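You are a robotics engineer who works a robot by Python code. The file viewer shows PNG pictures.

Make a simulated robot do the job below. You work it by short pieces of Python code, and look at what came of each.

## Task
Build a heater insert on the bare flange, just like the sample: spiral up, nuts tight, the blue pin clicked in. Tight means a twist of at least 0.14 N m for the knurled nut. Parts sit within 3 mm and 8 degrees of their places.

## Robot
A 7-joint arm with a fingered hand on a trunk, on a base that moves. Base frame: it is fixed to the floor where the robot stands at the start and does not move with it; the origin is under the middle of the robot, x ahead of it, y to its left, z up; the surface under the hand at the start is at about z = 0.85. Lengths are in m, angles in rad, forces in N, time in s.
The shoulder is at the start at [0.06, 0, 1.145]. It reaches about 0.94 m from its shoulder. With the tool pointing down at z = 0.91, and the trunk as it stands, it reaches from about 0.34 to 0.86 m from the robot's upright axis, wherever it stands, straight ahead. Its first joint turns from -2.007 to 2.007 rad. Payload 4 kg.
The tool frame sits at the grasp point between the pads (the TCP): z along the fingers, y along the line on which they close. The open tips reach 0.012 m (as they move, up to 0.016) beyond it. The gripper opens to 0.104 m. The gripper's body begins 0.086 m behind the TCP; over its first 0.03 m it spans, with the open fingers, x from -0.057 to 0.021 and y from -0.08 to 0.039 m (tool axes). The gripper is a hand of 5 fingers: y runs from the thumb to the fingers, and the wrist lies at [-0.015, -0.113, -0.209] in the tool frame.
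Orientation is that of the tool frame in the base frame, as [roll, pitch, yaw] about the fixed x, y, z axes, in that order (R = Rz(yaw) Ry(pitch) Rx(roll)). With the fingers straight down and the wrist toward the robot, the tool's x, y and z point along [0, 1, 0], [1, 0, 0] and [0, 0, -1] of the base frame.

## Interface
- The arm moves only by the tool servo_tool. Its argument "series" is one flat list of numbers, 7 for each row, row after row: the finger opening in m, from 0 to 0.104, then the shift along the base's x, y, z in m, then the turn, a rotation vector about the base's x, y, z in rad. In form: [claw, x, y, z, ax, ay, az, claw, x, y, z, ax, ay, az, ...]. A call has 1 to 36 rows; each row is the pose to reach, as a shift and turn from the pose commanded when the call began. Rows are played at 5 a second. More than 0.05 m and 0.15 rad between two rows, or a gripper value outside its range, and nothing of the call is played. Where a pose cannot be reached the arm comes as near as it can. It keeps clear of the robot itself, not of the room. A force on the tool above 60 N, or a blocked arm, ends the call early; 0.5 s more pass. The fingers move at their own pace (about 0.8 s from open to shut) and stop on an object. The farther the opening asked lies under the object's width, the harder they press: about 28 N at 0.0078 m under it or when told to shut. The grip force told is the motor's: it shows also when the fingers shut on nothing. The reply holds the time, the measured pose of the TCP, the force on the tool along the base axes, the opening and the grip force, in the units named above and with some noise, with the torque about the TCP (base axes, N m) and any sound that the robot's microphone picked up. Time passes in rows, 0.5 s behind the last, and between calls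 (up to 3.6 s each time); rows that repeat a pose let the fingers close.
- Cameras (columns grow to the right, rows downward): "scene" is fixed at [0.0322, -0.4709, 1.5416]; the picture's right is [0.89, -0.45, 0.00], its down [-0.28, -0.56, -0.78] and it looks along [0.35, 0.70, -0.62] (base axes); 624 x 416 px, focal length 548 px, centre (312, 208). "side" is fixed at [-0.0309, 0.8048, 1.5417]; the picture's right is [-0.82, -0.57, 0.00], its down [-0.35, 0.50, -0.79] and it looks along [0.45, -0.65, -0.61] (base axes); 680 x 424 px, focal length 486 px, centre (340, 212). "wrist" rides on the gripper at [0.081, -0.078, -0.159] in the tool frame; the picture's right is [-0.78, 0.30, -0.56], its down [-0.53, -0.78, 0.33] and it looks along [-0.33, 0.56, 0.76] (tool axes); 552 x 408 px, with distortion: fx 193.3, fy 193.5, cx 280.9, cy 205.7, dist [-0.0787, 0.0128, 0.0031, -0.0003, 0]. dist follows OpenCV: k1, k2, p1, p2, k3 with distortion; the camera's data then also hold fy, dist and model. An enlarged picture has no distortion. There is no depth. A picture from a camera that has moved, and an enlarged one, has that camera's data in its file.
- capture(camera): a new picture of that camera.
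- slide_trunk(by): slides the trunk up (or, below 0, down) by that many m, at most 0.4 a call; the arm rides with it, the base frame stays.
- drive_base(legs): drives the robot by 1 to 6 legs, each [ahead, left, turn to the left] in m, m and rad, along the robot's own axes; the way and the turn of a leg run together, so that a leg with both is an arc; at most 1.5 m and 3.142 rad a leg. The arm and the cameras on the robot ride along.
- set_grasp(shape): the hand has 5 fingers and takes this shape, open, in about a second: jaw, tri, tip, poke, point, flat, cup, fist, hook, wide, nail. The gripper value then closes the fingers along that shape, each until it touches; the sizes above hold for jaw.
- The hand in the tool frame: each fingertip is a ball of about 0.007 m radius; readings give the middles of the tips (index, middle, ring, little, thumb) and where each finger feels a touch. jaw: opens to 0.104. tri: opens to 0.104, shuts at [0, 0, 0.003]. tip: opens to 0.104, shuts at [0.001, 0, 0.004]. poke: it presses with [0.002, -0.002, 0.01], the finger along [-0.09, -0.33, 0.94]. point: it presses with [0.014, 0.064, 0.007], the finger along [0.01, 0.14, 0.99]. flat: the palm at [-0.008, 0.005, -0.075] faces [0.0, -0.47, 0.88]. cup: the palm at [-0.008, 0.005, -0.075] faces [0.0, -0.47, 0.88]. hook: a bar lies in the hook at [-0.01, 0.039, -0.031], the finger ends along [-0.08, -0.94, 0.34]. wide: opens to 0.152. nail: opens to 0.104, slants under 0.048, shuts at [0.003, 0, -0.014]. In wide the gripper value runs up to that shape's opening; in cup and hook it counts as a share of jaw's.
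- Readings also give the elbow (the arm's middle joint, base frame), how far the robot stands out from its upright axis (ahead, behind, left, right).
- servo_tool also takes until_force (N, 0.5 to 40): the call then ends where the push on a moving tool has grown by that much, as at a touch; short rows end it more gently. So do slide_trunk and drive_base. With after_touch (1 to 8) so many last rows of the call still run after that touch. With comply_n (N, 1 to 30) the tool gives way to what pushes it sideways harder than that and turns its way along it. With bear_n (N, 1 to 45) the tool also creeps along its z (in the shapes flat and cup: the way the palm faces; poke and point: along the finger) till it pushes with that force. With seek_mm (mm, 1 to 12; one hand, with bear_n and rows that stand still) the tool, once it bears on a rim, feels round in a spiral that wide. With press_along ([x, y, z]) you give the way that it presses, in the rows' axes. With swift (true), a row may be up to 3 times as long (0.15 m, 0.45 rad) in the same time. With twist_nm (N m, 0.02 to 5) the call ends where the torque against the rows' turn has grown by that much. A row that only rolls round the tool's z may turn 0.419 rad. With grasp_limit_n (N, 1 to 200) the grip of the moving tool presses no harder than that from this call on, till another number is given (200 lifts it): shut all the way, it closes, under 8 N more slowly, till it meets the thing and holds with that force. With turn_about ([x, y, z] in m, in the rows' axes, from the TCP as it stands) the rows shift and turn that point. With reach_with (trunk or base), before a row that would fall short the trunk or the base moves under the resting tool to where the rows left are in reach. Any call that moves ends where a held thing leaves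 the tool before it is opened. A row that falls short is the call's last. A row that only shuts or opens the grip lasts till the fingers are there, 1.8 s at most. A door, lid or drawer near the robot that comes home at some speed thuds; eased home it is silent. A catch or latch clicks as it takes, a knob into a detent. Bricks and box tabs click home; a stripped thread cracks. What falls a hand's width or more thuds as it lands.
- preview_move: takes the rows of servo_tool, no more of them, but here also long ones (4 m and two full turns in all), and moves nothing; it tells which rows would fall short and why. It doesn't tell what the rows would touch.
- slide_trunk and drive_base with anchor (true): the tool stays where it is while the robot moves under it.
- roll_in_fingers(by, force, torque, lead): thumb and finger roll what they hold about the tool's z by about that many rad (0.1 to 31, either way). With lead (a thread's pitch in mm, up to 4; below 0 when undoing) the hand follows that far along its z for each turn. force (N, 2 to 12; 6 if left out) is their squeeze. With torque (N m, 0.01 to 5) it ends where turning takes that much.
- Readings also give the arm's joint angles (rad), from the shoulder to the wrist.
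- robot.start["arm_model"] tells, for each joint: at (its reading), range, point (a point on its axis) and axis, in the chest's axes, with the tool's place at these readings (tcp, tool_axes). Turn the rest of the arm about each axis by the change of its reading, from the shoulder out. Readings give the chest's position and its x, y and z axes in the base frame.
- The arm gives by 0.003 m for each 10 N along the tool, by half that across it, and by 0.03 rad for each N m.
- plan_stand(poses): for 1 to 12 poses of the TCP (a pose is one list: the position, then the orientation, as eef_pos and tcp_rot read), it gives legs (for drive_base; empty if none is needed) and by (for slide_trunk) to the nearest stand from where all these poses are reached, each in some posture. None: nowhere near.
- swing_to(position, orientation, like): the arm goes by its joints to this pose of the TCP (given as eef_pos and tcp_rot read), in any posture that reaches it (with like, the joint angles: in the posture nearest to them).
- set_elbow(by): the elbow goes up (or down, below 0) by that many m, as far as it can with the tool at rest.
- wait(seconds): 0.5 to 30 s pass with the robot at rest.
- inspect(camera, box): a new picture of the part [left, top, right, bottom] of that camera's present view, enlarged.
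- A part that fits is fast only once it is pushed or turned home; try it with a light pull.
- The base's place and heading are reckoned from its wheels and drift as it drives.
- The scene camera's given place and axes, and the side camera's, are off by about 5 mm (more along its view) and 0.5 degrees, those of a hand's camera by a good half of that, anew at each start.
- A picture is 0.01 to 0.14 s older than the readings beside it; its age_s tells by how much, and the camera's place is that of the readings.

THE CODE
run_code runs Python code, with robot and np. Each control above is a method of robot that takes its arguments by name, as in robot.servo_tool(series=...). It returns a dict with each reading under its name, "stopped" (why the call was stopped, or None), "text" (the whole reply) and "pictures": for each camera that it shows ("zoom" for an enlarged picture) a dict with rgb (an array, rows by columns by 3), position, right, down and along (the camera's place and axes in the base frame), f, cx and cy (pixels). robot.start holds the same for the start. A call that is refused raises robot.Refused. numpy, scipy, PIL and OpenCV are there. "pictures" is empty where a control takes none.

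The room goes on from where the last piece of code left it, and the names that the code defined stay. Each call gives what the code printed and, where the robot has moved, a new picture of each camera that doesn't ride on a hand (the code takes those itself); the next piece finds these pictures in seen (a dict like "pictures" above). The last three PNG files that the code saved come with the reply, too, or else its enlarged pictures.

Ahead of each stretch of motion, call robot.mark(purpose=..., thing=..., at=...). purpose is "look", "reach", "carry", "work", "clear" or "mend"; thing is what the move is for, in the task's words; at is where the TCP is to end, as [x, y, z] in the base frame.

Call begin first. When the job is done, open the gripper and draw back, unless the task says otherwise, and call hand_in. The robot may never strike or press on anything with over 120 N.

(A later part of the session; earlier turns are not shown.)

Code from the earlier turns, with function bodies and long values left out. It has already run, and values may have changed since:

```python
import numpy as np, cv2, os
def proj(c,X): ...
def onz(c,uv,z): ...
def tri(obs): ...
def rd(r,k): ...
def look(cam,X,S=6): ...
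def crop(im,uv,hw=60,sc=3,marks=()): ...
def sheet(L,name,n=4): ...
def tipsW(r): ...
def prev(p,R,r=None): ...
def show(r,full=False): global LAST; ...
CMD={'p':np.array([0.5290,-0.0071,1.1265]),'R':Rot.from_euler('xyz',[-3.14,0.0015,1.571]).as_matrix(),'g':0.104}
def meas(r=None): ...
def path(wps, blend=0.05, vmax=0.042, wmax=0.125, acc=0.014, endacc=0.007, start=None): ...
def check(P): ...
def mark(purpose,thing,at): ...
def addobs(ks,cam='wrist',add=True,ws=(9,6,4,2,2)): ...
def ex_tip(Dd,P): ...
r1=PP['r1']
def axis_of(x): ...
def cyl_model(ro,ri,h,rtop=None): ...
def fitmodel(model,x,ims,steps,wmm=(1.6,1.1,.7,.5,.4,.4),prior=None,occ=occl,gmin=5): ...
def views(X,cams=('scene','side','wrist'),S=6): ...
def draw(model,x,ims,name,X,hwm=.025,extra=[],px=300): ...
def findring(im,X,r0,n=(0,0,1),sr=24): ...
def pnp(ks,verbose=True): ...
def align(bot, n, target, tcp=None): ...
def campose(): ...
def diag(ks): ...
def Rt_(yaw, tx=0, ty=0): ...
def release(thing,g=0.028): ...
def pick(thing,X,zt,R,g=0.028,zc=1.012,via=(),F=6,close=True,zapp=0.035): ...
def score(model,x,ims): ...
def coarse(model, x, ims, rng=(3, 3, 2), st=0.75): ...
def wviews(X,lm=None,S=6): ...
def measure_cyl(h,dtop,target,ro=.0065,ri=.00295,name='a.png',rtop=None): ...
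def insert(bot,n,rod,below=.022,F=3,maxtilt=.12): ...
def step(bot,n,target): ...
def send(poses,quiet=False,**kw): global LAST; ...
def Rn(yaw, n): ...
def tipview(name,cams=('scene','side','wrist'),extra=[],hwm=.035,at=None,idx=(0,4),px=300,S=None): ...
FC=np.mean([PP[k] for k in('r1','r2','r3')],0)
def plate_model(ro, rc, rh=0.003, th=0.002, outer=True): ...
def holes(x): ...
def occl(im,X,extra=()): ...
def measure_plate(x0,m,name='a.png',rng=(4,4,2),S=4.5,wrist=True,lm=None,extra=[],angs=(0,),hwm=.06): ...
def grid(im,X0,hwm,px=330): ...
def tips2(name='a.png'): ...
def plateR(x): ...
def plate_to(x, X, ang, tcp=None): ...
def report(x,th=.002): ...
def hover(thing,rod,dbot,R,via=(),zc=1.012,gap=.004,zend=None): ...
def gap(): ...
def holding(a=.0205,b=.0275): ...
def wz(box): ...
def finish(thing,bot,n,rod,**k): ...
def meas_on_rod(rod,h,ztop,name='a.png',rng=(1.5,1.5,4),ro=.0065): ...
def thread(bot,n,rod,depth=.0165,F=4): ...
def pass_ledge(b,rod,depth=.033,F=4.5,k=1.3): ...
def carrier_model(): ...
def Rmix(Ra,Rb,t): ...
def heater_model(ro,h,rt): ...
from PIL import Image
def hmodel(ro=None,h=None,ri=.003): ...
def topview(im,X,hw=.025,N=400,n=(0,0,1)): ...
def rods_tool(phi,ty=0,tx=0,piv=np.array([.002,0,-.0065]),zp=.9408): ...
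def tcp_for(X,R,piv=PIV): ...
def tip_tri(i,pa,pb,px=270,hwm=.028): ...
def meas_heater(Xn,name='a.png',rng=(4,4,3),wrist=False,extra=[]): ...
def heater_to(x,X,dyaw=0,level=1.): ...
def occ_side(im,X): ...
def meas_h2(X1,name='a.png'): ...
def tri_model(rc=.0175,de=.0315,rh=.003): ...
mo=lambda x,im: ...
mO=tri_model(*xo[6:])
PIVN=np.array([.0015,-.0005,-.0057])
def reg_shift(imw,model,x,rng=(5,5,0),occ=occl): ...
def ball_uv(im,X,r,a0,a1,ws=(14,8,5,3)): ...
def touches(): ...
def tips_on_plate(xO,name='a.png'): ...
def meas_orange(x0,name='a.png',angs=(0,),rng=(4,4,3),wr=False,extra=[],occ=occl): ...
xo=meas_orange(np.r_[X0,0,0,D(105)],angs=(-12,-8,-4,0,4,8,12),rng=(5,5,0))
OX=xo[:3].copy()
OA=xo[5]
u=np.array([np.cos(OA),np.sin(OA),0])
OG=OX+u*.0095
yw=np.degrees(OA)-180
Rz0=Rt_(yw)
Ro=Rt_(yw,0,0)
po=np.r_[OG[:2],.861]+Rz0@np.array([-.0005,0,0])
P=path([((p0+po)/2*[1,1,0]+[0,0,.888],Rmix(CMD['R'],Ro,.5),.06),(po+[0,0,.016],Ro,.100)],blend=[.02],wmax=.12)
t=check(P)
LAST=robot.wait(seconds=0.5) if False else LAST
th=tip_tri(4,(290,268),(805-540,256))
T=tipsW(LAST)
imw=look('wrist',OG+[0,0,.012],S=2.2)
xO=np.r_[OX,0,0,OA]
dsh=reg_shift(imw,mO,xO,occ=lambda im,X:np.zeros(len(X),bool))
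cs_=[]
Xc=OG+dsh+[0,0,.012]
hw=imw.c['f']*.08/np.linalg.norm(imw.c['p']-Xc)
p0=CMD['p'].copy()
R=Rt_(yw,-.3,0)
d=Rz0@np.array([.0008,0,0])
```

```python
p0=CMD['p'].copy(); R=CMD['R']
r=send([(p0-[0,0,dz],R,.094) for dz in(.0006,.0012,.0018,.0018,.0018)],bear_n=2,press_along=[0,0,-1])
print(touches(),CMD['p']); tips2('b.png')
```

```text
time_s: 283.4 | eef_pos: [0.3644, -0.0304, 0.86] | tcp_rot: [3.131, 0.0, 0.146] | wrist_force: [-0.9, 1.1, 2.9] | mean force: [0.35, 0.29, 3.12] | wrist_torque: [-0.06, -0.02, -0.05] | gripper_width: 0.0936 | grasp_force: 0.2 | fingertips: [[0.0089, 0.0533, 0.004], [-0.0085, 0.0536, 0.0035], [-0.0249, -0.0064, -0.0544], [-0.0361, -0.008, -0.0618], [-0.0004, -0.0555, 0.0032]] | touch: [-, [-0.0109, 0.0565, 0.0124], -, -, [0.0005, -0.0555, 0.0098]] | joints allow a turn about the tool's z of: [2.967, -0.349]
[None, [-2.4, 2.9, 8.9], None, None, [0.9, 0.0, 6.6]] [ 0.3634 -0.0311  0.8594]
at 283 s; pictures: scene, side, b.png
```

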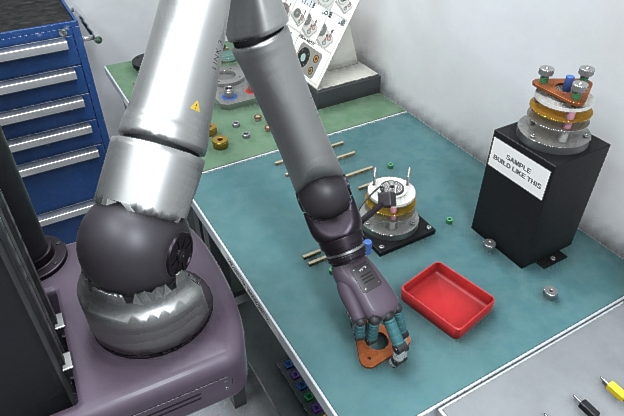

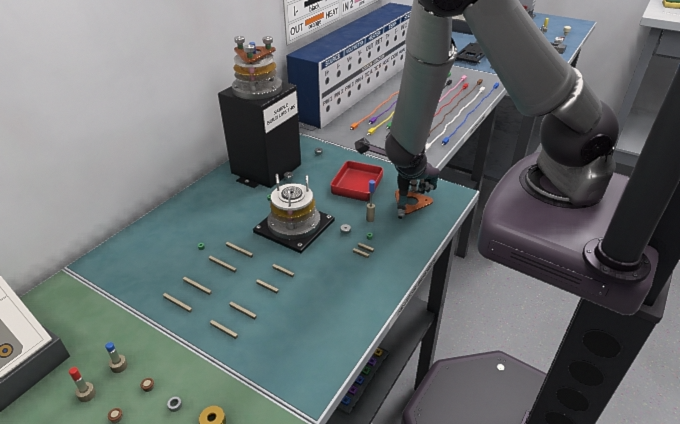

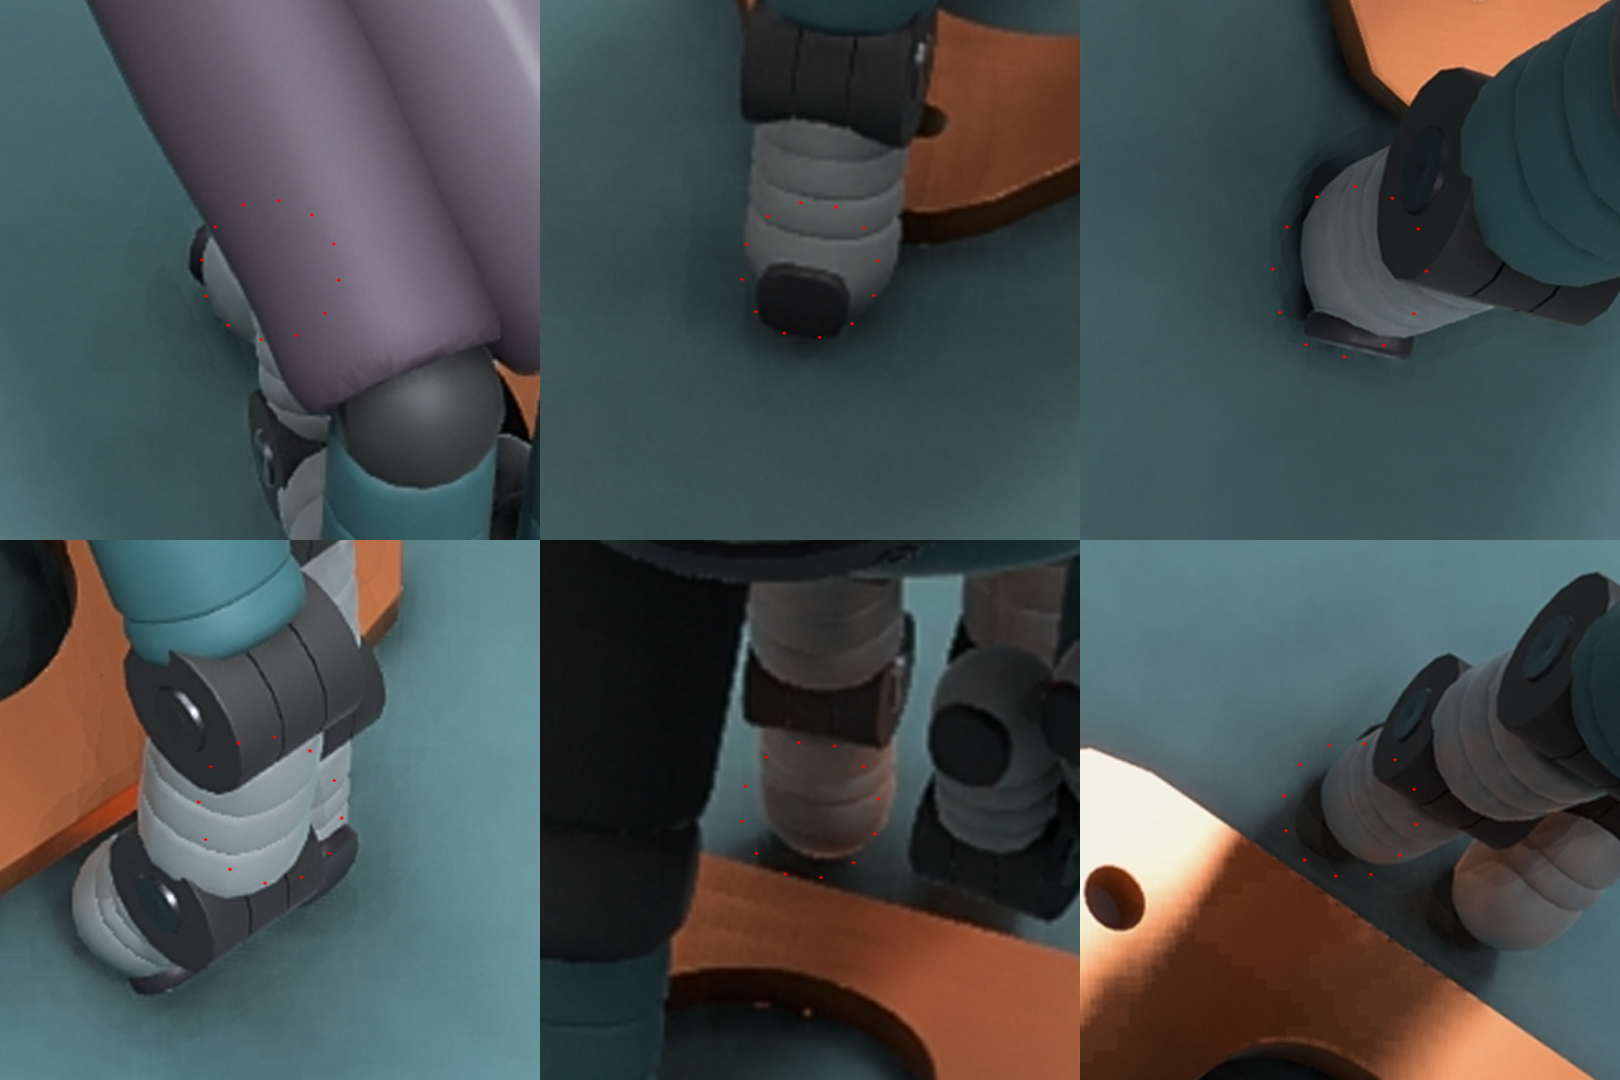

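```python
T=tipsW(LAST); xO=np.r_[OX,0,0,OA]
imw=look('wrist',OG+[0,0,.004],S=2.2); dsh=reg_shift(imw,mO,xO,occ=lambda im,X:np.zeros(len(X),bool))
cw=dict(imw.c); cw['p']=cw['p']-dsh
L=[]
for i,r_,aw,cn,af in((4,.0078,(120,230),'side',(-20,40)),(0,.0064,(70,220),'side',(0,180)),(1,.0064,(40,200),'scene',(110,240))):
    uv,e,c_=ball_uv(imw,T[i]+dsh+[-.002,0,0],r_,*aw,ws=(7,5,4,3))
    im=look(cn,T[i]); uv2,e2,c2=ball_uv(im,T[i]+[-.002,0,.001],r_,*af,ws=(5,4,3,2))
    X,err=tri([(cw,uv),(im.c,uv2)]); print(i,round(e,2),round(e2,2),np.round((X-OX)@Rz0*1000,2),np.round(np.array(err)*1000,2))
    hw=im.c['f']*.016/np.linalg.norm(im.c['p']-X); L.append(crop(im,uv2,hw,200/hw,[c2]))
    hw=imw.c['f']*.016/np.linalg.norm(imw.c['p']-X); L.append(crop(imw,uv,hw,200/hw,[c_]))
sheet(L[::2]+L[1::2],'a.png',3)
```

```text
apparent shift mm [-1.61 -1.07 -0.05] {'med': 0.08, 'n': 135, 'sd': array([0.08, 0.11, 0.19])}
4 0.23 0.32 [  0.74 -63.32  -3.9 ] [0.52 0.52]
0 0.25 0.18 [ 9.18 45.03 -1.99] [0. 0.]
1 0.25 0.28 [-8.32 44.76 -2.66] [0.11 0.11]
at 283 s; pictures: a.png
```

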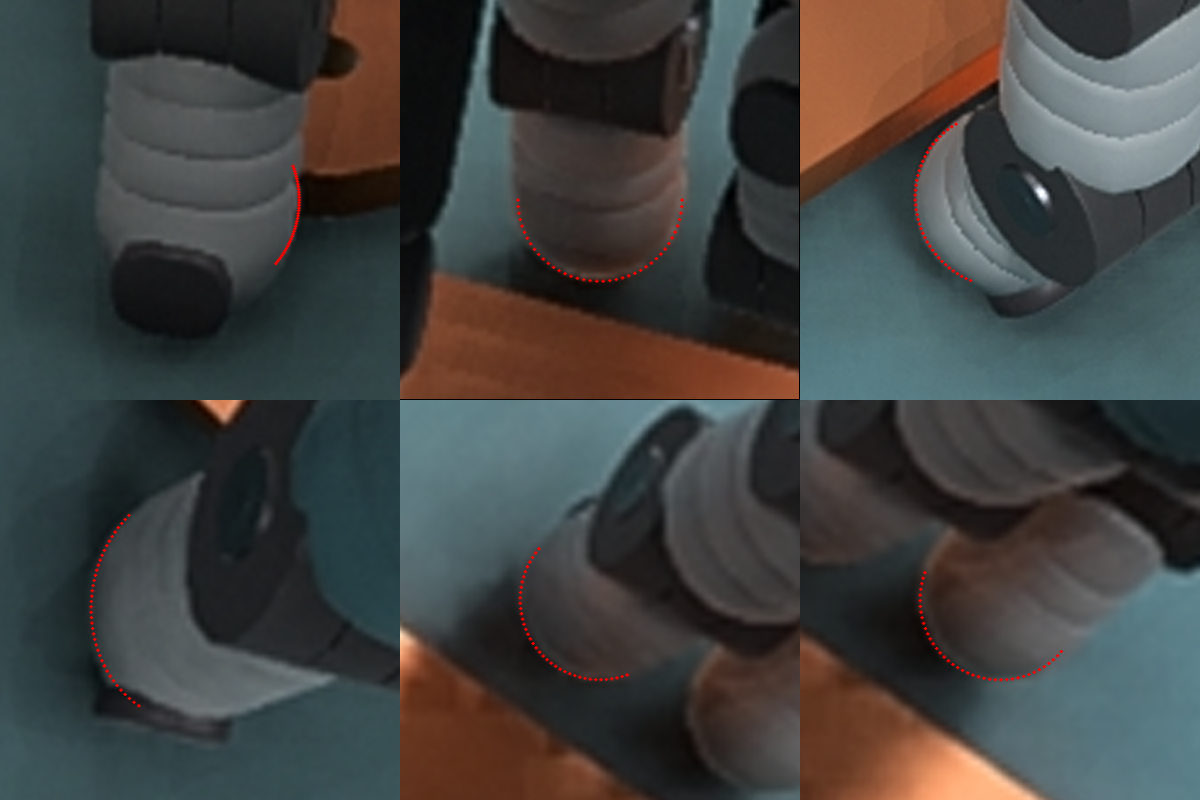

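```python
p0=CMD['p']+Rz0@np.array([-.0004,-.0007,0]); R=CMD['R']
r=send([(p0,R,0)]*4,grasp_limit_n=10,bear_n=2,press_along=[0,0,-1]); print(gap(),touches())
tt=touches()
if tt and tt[0] and tt[1] and tt[4] and gap()>.09:
    p1=CMD['p'].copy(); mark('carry','orange triangle plate',[FC[0],FC[1],.955])
    r=send([(p1+[0,0,dz],R,0) for dz in(.001,.0025,.0045,.007,.0095,.0115,.0125)]); print(gap(),touches())
    xo=meas_orange(np.r_[OX+[0,0,.009],0,0,OA],angs=(0,-2,2),rng=(3,3,5))
    pt,Rt=meas(); print((holes(xo)-pt)@Rt*1000, axis_of(xo)@Rt)
tips2('b.png')
```

```text
time_s: 284.8 | eef_pos: [0.3632, -0.0303, 0.8616] | tcp_rot: [3.133, 0.002, 0.146] | wrist_force: [-0.4, -0.4, 3.8] | mean force: [0.01, -0.77, 3.07] | wrist_torque: [-0.03, -0.03, -0.01] | gripper_width: 0.08 | grasp_force: 5.4 | fingertips: [[0.0084, 0.0462, 0.0044], [-0.0093, 0.0467, 0.0037], [-0.0254, -0.0069, -0.0587], [-0.0358, -0.0079, -0.065], [0.0009, -0.0488, 0.0033]] | touch: [[0.0083, 0.0418, 0.0066], [-0.0093, 0.0424, 0.0067], -, -, [0.0001, -0.0422, 0.0059]] | joints allow a turn about the tool's z of: [2.967, -0.349]
0.0953019412184243 [[-0.1, -4.4, 2.2], [0.0, -4.3, 3.0], None, None, [-0.8, 6.6, 2.6]]
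time_s: 286.5 | eef_pos: [0.3627, -0.0304, 0.8688] | tcp_rot: [3.133, 0.002, 0.148] | wrist_force: [0.2, -0.6, -0.2] | wrist_torque: [-0.04, -0.04, 0.01] | gripper_width: 0.046 | grasp_force: 10.6 | fingertips: [[0.0085, 0.0291, 0.0042], [-0.0092, 0.0318, 0.0031], [-0.0249, -0.0042, -0.0635], [-0.0368, -0.0058, -0.0691], [-0.0002, -0.0249, 0.0019]] | joints allow a turn about the tool's z of: [2.967, -0.349] | stopped in row 6: the held thing left the tool; the commanded pose is now the measured one
0.05474468010683778 None
plate [ 0.3643 -0.0402  0.8555] tilt [-0.03  0.02] hole at 98.32 {'med': 0.08, 'n': 160, 'sd': array([0.05, 0.05, 0.06, 2.52, 2.14, 1.6 ])}
[[  0.2897 -26.2039  13.0658]
 [-31.0372  27.7067  13.5811]
 [ 31.3162  27.8814  13.4285]] [-0.0025  0.0081 -1.    ]
at 288 s; pictures: scene, side, a.png, b.png
```

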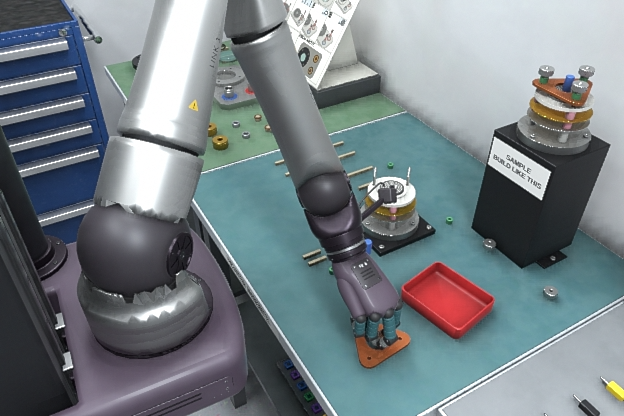

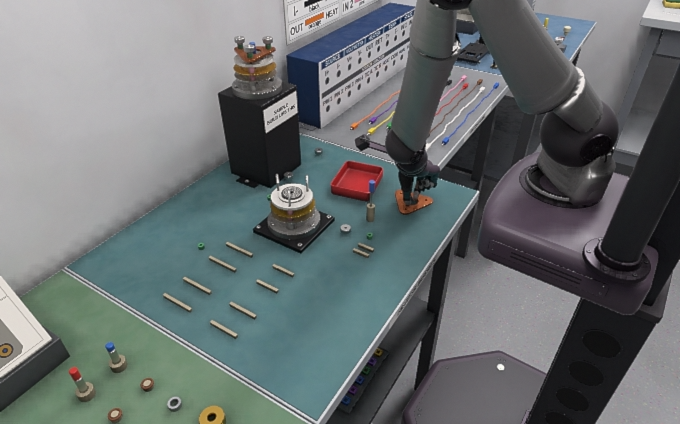

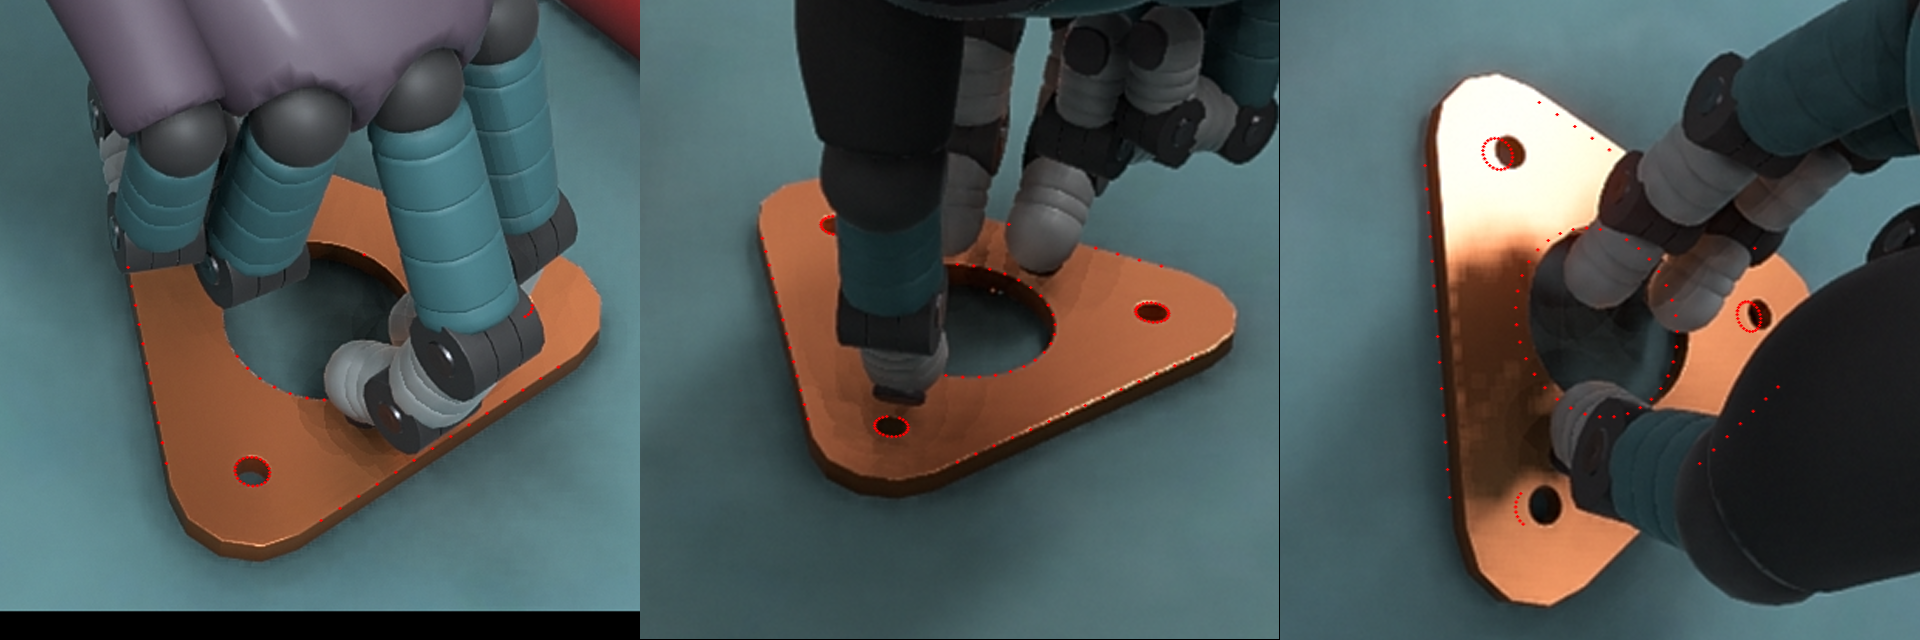

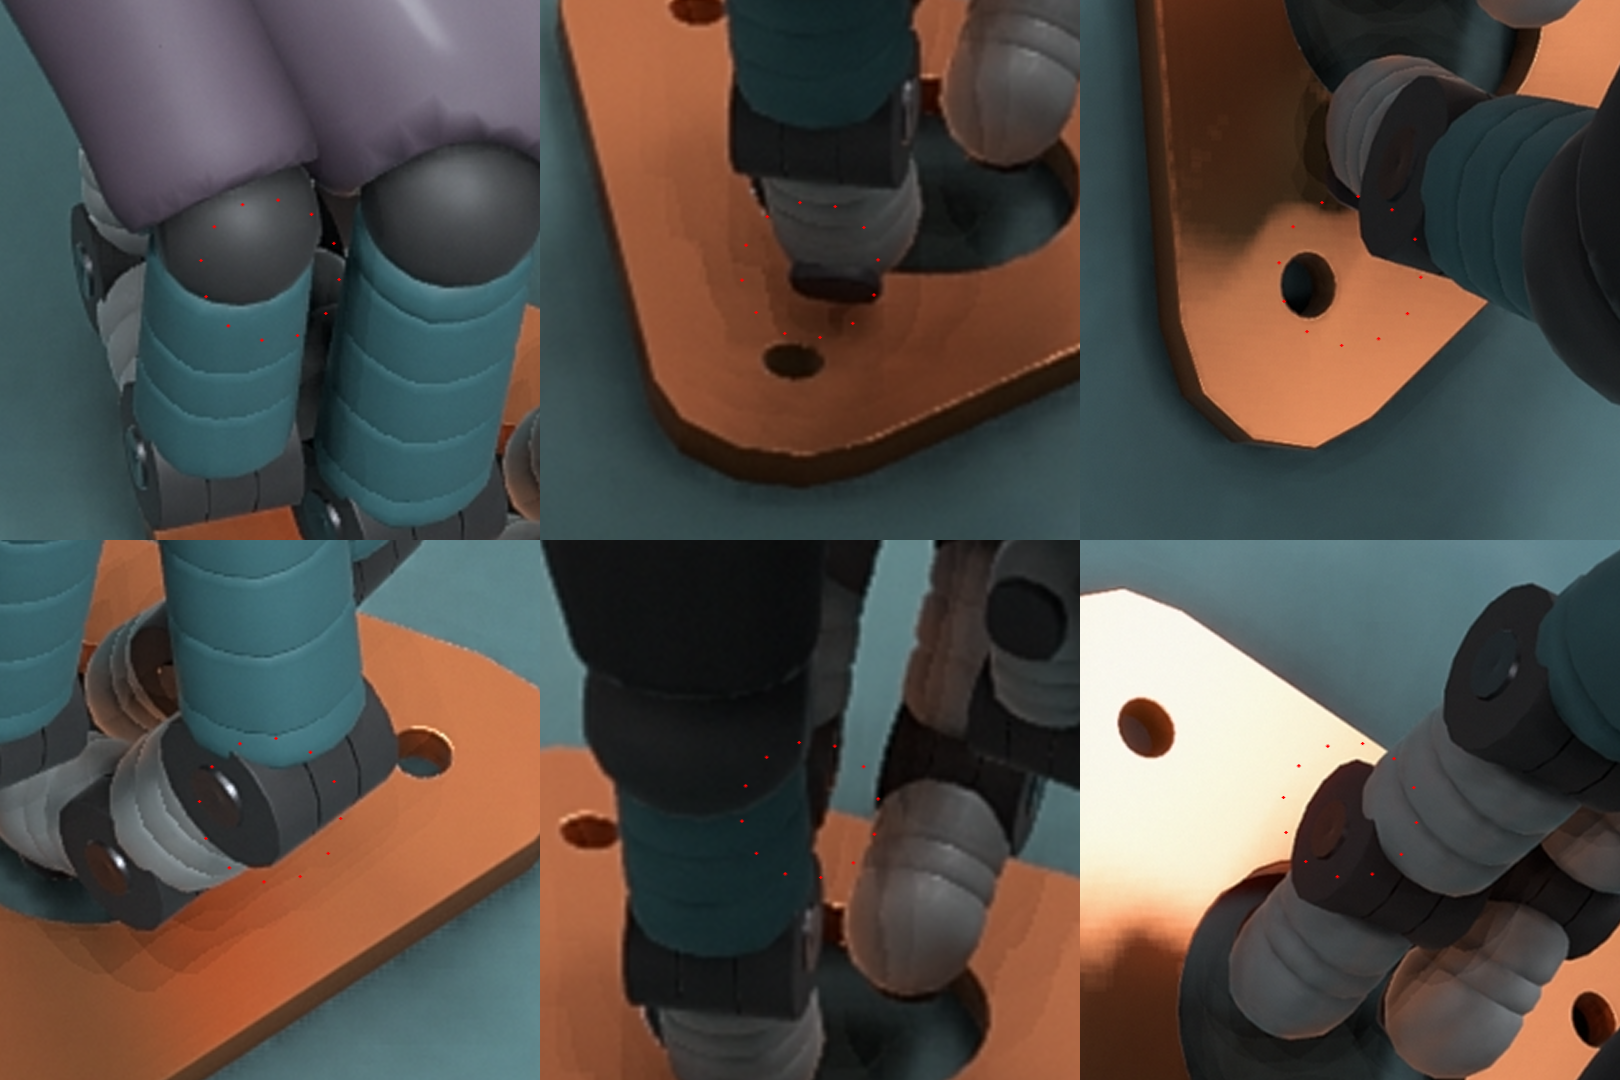

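```python
OX=xo[:3].copy(); OA=xo[5]; u=np.array([np.cos(OA),np.sin(OA),0]); OG=OX+u*.0346
yw=np.degrees(OA)-180; Rz0=Rt_(yw); Ro=Rt_(yw,3.5,4)
po=tcp_for(np.r_[OG[:2],.8503],Ro,PIVN)+Rz0@np.array([.002,-.0012,0]); po[2]=.8455
mark('mend','orange triangle plate',po); p0=CMD['p'].copy(); R0_=CMD['R']
r=send([(p0+[0,0,.004],R0_,.06),(p0+(po-p0)*[.4,.4,0]+[0,0,.011],Rmix(R0_,Ro,.4),.08),(np.r_[po[:2],.882],Ro,.1)],quiet=True)
LAST=robot.set_grasp(shape='nail'); CMD['g']=.104
r=send([(np.r_[po[:2],z],Ro,g) for z,g in((.881,.042),(.879,.042),(.873,.042),(.865,.042),(.858,.042),(.854,.042),(.853,.042))],grasp_limit_n=200)
print(rd(LAST,'joint angles')); tips_on_plate(np.r_[OX,0,0,OA])
```

```text
time_s: 291.7 | eef_pos: [0.3594, -0.0043, 0.8524] | tcp_rot: [-3.084, -0.065, 0.146] | wrist_force: [0.8, -0.1, 0.5] | wrist_torque: [0.0, 0.02, -0.01] | gripper_width: 0.0415 | grasp_force: 0.0 | fingertips: [[0.0005, 0.0279, -0.0145], [-0.009, -0.0045, -0.0476], [-0.0258, -0.0076, -0.0553], [-0.0355, -0.0076, -0.0607], [0.0009, -0.0286, -0.0154]] | joints allow a turn about the tool's z of: [2.967, -0.873]
[-0.834  0.805 -0.524  2.309 -0.773  0.302  2.641]
apparent shift mm [-1.25 -1.22  0.53] {'med': 0.08, 'n': 98, 'sd': array([0.08, 0.14, 0.23])}
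0.30201016484842214 0.1886925406900615
thumb [  1.33 -27.93 -13.92]
index [ 2.15 27.78 -9.75]
by readings [[  0.09 -29.28 -13.92]
 [  0.01  27.08  -9.75]]
at 292 s; pictures: scene, side, a.png
```

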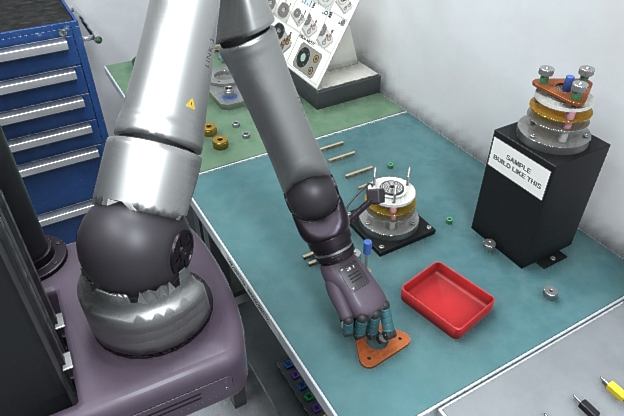

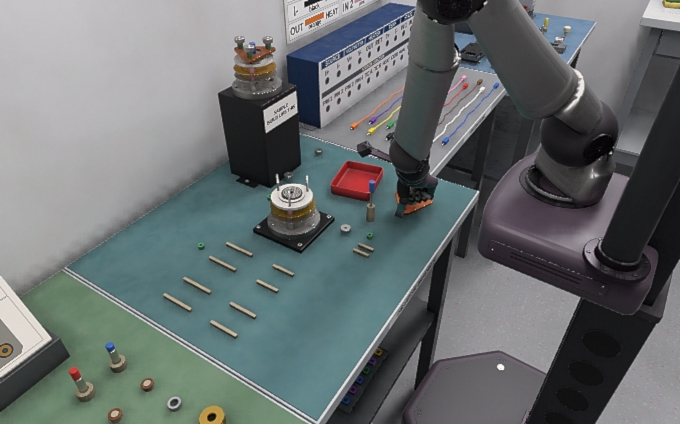

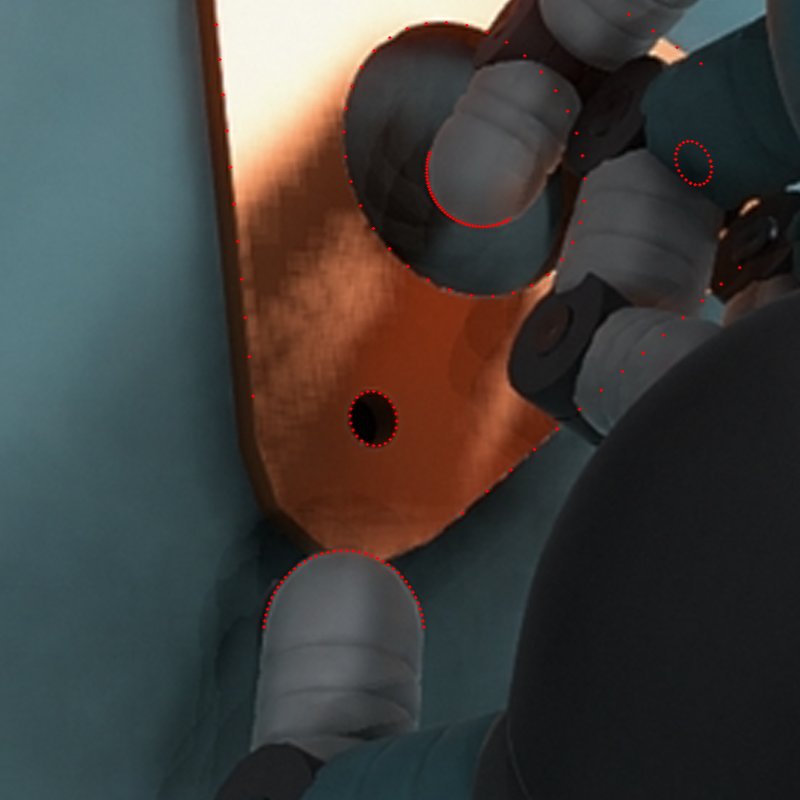

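```python
p0=CMD['p'].copy(); R=CMD['R']; d=Rz0@np.array([-.0003,-.0002,0])
r=send([(p0+d-[0,0,dz],R,.039) for dz in(.002,.0045,.0062,.0073,.0083,.0093,.0103)],until_force=4.5); print(touches())
if r['stopped'] or r['wrist_force'][2]>2:
    r=send([(CMD['p']-[0,0,.0005],R,.039)]*2+[(CMD['p']-[0,0,.0005],R,0)]*3,bear_n=7,press_along=[0,0,-1]); print(gap(),touches())
    xo=meas_orange(np.r_[OX,0,0,OA],angs=(0,-2,2),rng=(3,3,1)); pt,Rt=meas(); print((holes(xo)-pt)@Rt*1000)
```

```text
time_s: 293.5 | eef_pos: [0.3586, -0.0046, 0.843] | tcp_rot: [-3.086, -0.065, 0.144] | wrist_force: [-0.3, -0.5, 4.9] | wrist_torque: [-0.06, -0.08, -0.02] | gripper_width: 0.0402 | grasp_force: 0.0 | fingertips: [[0.0024, 0.0267, -0.0152], [-0.009, -0.0045, -0.0476], [-0.0248, -0.007, -0.0548], [-0.0358, -0.008, -0.0623], [0.0012, -0.0265, -0.0153]] | touch: [[0.0042, 0.0234, -0.0081], -, -, -, -] | joints allow a turn about the tool's z of: [2.967, -0.873]
[[1.8, -3.3, 7.1], None, None, None, None]
time_s: 295.5 | eef_pos: [0.3584, -0.0042, 0.8428] | tcp_rot: [-3.088, -0.068, 0.144] | wrist_force: [-2.3, 0.4, 8.1] | mean force: [-0.62, -0.63, 7.05] | wrist_torque: [-0.06, -0.05, 0.02] | gripper_width: 0.0307 | grasp_force: 10.3 | fingertips: [[0.0019, 0.0207, -0.0153], [-0.0086, -0.0047, -0.0511], [-0.0248, -0.0058, -0.0599], [-0.0357, -0.0075, -0.0652], [0.0018, -0.0239, -0.0152]] | touch: [[0.0024, 0.0187, -0.0085], -, -, -, [-0.0003, -0.0176, -0.0082]] | joints allow a turn about the tool's z of: [2.967, -0.873]
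0.04460022421468305 [[0.5, -2.0, 6.8], None, None, None, [-2.1, 6.3, 7.0]]
plate [ 0.3643 -0.0397  0.8554] tilt [-0.01  0.07] hole at 98.55 {'med': 0.065, 'n': 118, 'sd': array([0.06, 0.08, 0.08, 2.49, 4.24, 1.92])}
[[  1.4197  -0.6736 -12.5184]
 [-29.3945  53.2976 -17.5783]
 [ 32.8147  53.1937 -13.335 ]]
at 296 s; pictures: scene, side, a.png
```

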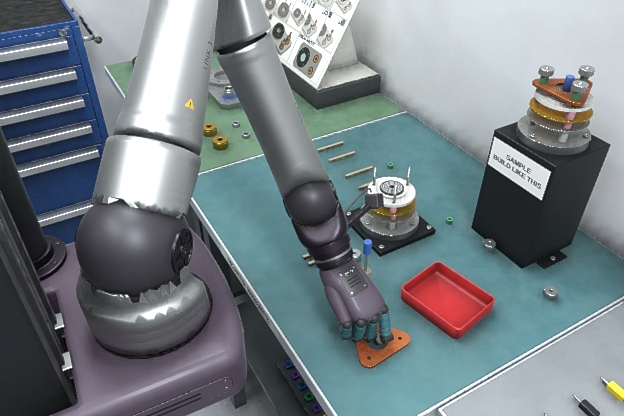

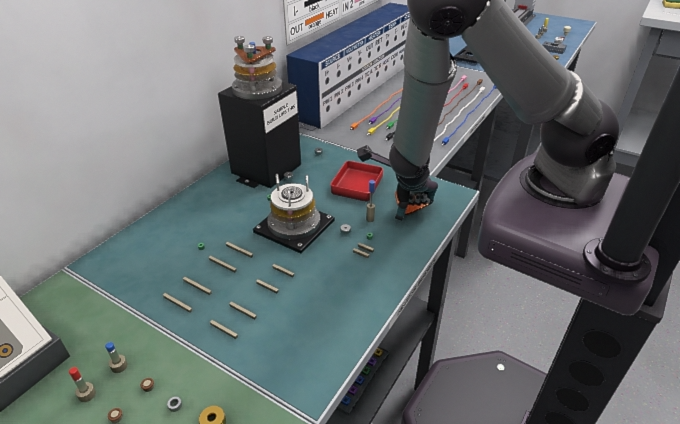

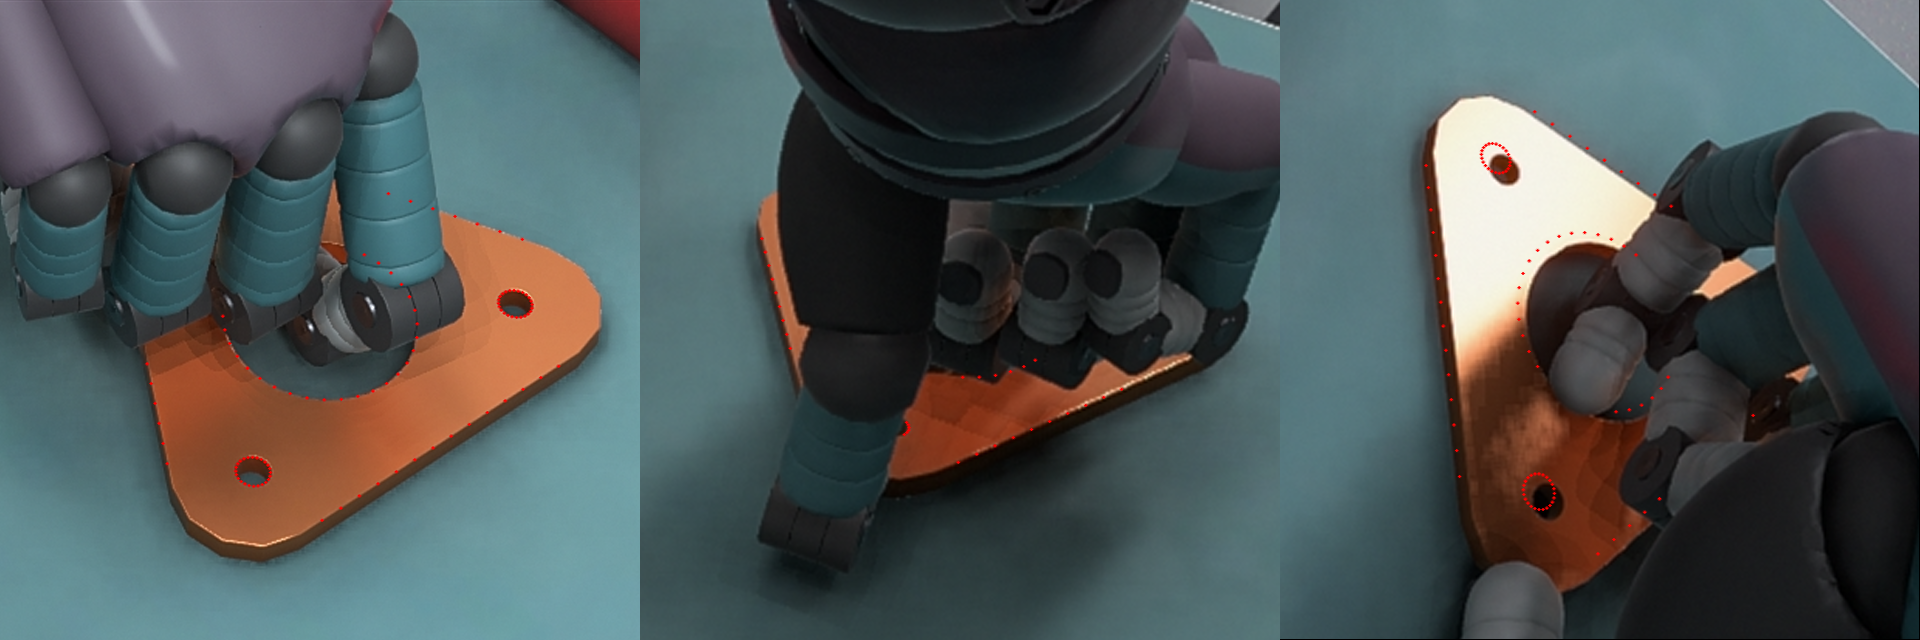

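```python
r=send([(CMD['p'],CMD['R'],0)]*3,grasp_limit_n=27); print(gap(),touches())
```

```text
time_s: 296.7 | eef_pos: [0.3585, -0.0043, 0.8429] | tcp_rot: [-3.086, -0.065, 0.144] | wrist_force: [-1.1, 0.6, 8.2] | mean force: [-1.23, 0.41, 8.44] | wrist_torque: [-0.1, -0.04, 0.04] | gripper_width: 0.0303 | grasp_force: 20.3 | fingertips: [[0.0019, 0.0207, -0.0153], [-0.0093, -0.0036, -0.0543], [-0.0253, -0.0066, -0.062], [-0.0374, -0.0071, -0.0683], [0.0018, -0.0239, -0.0152]] | touch: [[0.0011, 0.0184, -0.0093], -, -, -, [-0.0006, -0.0172, -0.009]] | joints allow a turn about the tool's z of: [2.967, -0.873]
0.04460022421468305 [[-0.8, -2.3, 6.0], None, None, None, [-2.4, 6.7, 6.2]]
at 297 s; pictures: scene, side
```

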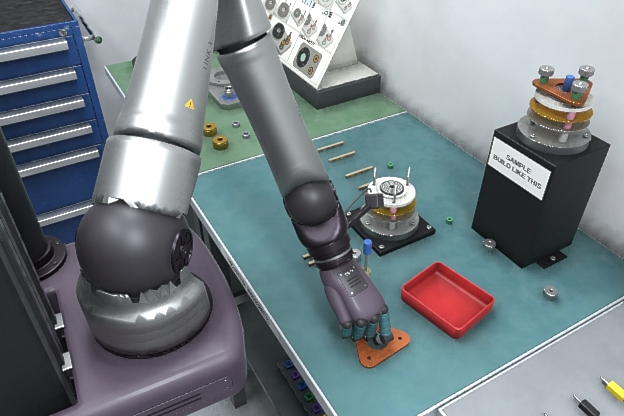

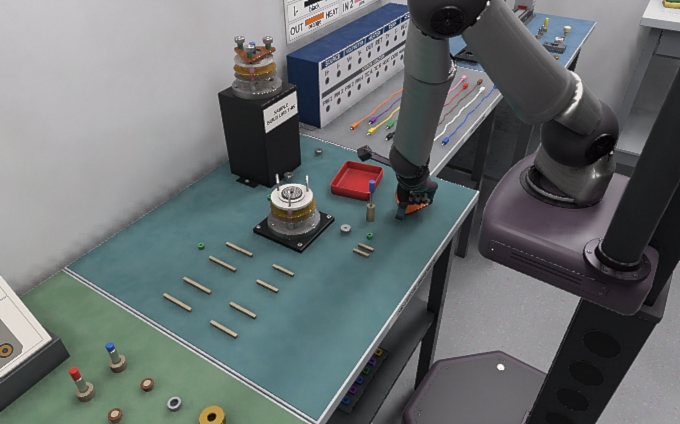

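```python
p1=CMD['p'].copy(); R=CMD['R']; mark('carry','orange triangle plate',[r1[0],r1[1],.938])
r=send([(p1+[0,0,dz],R,0) for dz in(.0003,.0008,.0016,.0028,.0045,.0068,.0092,.0112,.0125,.013)]); print(gap(),touches())
xo=meas_orange(np.r_[xo[:2],.8655,0,0,xo[5]],angs=(0,-2,2),rng=(3,3,6))
pt,Rt=meas(); print((holes(xo)-pt)@Rt*1000, axis_of(xo)@Rt)
```

```text
time_s: 298.9 | eef_pos: [0.3591, -0.0038, 0.8525] | tcp_rot: [-3.083, -0.065, 0.144] | wrist_force: [-0.6, 0.1, -2.5] | wrist_torque: [0.07, -0.04, 0.03] | gripper_width: 0.028 | grasp_force: 12.0 | fingertips: [[0.0022, 0.0202, -0.0133], [-0.0083, -0.0022, -0.0601], [-0.0251, -0.0038, -0.0656], [-0.0368, -0.0051, -0.0709], [0.0037, -0.022, -0.0152]] | touch: [[-0.0011, 0.0168, -0.0075], -, -, -, [0.001, -0.0174, -0.0079]] | joints allow a turn about the tool's z of: [2.967, -1.047]
0.0422693742560734 [[-3.3, -3.4, 5.8], None, None, None, [-2.7, 4.6, 7.3]]
plate [ 0.365  -0.04    0.8592] tilt [ 0.82 -6.39] hole at 97.2 {'med': 0.068, 'n': 131, 'sd': array([0.06, 0.07, 0.08, 2.35, 3.86, 1.77])}
[[  1.9583   0.2609 -10.6904]
 [-30.4842  53.5035  -9.8535]
 [ 31.7278  54.8367  -5.8683]] [ 0.0627  0.0539 -0.9966]
at 299 s; pictures: scene, side, a.png
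```

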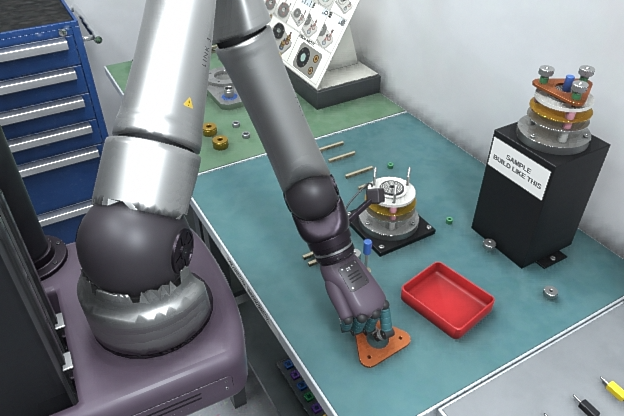

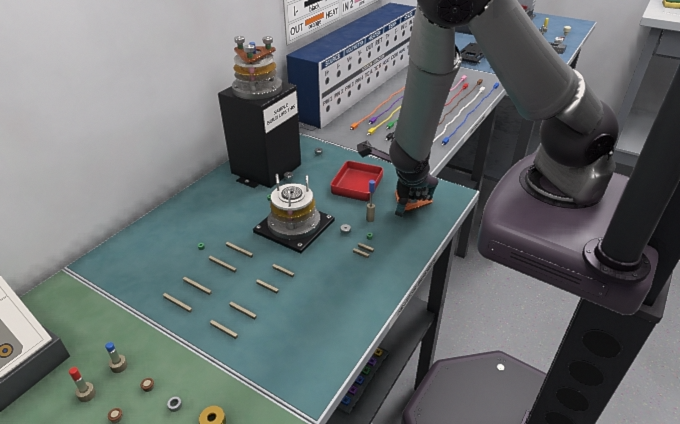

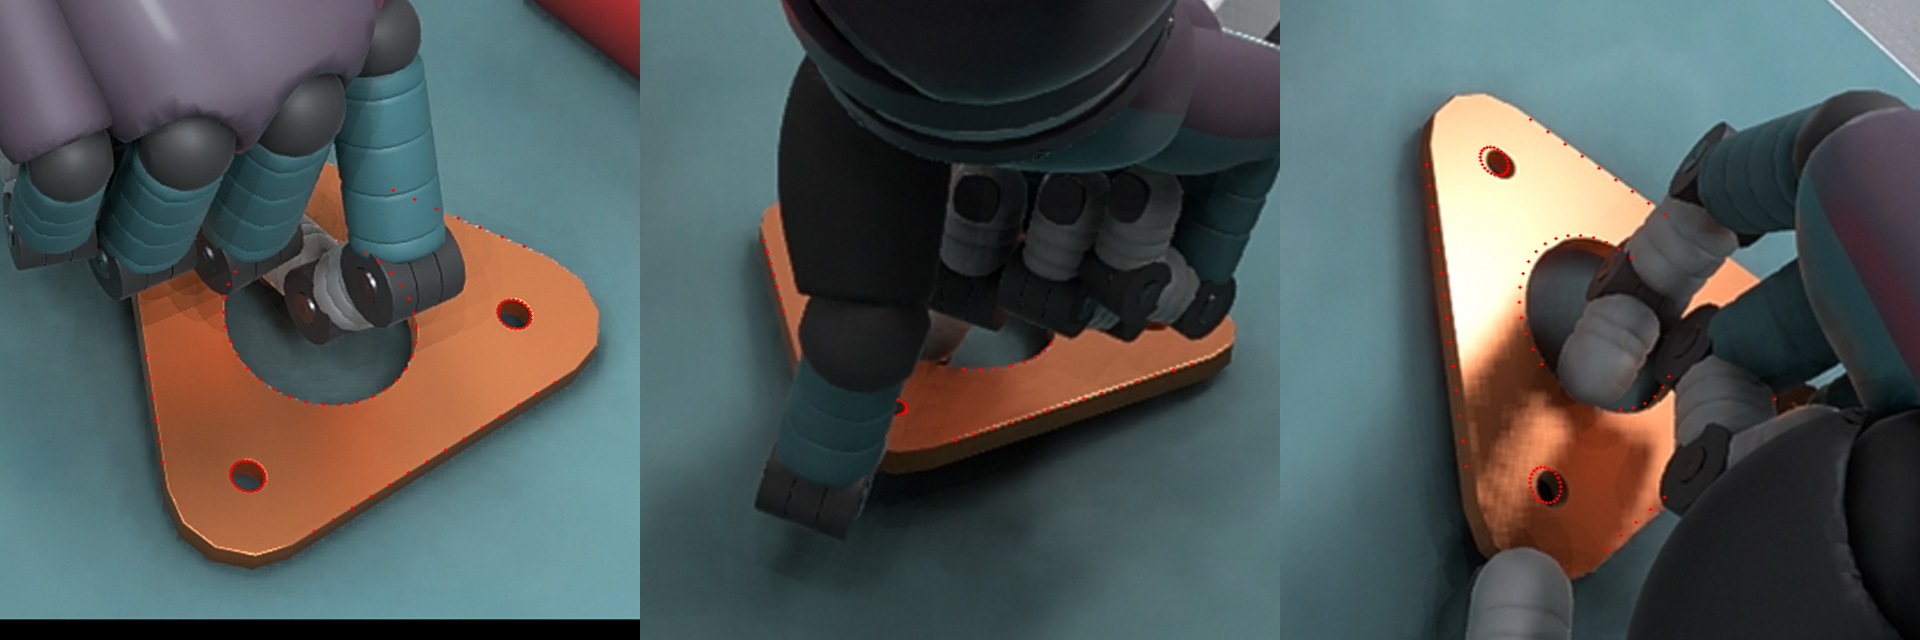

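```python
r=send([(CMD['p'],CMD['R'],0)]*4,grasp_limit_n=30); print(gap(),touches())
xo=meas_orange(xo,angs=(0,-2,2),rng=(2,2,2))
pt,Rt=meas(); print((holes(xo)-pt)@Rt*1000, axis_of(xo)@Rt)
```

```text
time_s: 299.8 | eef_pos: [0.3593, -0.0037, 0.8524] | tcp_rot: [-3.083, -0.065, 0.144] | wrist_force: [0.8, 1.1, -1.4] | mean force: [0.04, 0.16, -1.61] | wrist_torque: [0.05, 0.0, -0.01] | gripper_width: 0.028 | grasp_force: 12.7 | fingertips: [[0.0022, 0.0202, -0.0133], [-0.0083, -0.0022, -0.0601], [-0.0251, -0.0038, -0.0656], [-0.0368, -0.0051, -0.0709], [0.0037, -0.022, -0.0152]] | touch: [[-0.001, 0.0174, -0.0071], -, -, -, [0.0007, -0.0166, -0.0077]] | joints allow a turn about the tool's z of: [2.967, -1.047]
0.0422693742560734 [[-3.2, -2.8, 6.2], None, None, None, [-3.0, 5.4, 7.5]]
plate [ 0.3649 -0.0399  0.8592] tilt [ 0.87 -6.28] hole at 97.01 {'med': 0.06, 'n': 130, 'sd': array([0.06, 0.07, 0.08, 2.4 , 3.67, 1.76])}
[[  1.7456   0.2703 -10.7301]
 [-30.8654  53.412  -10.0385]
 [ 31.3371  54.9491  -5.9792]] [ 0.0638  0.0521 -0.9966]
at 300 s; pictures: scene, side, a.png
```

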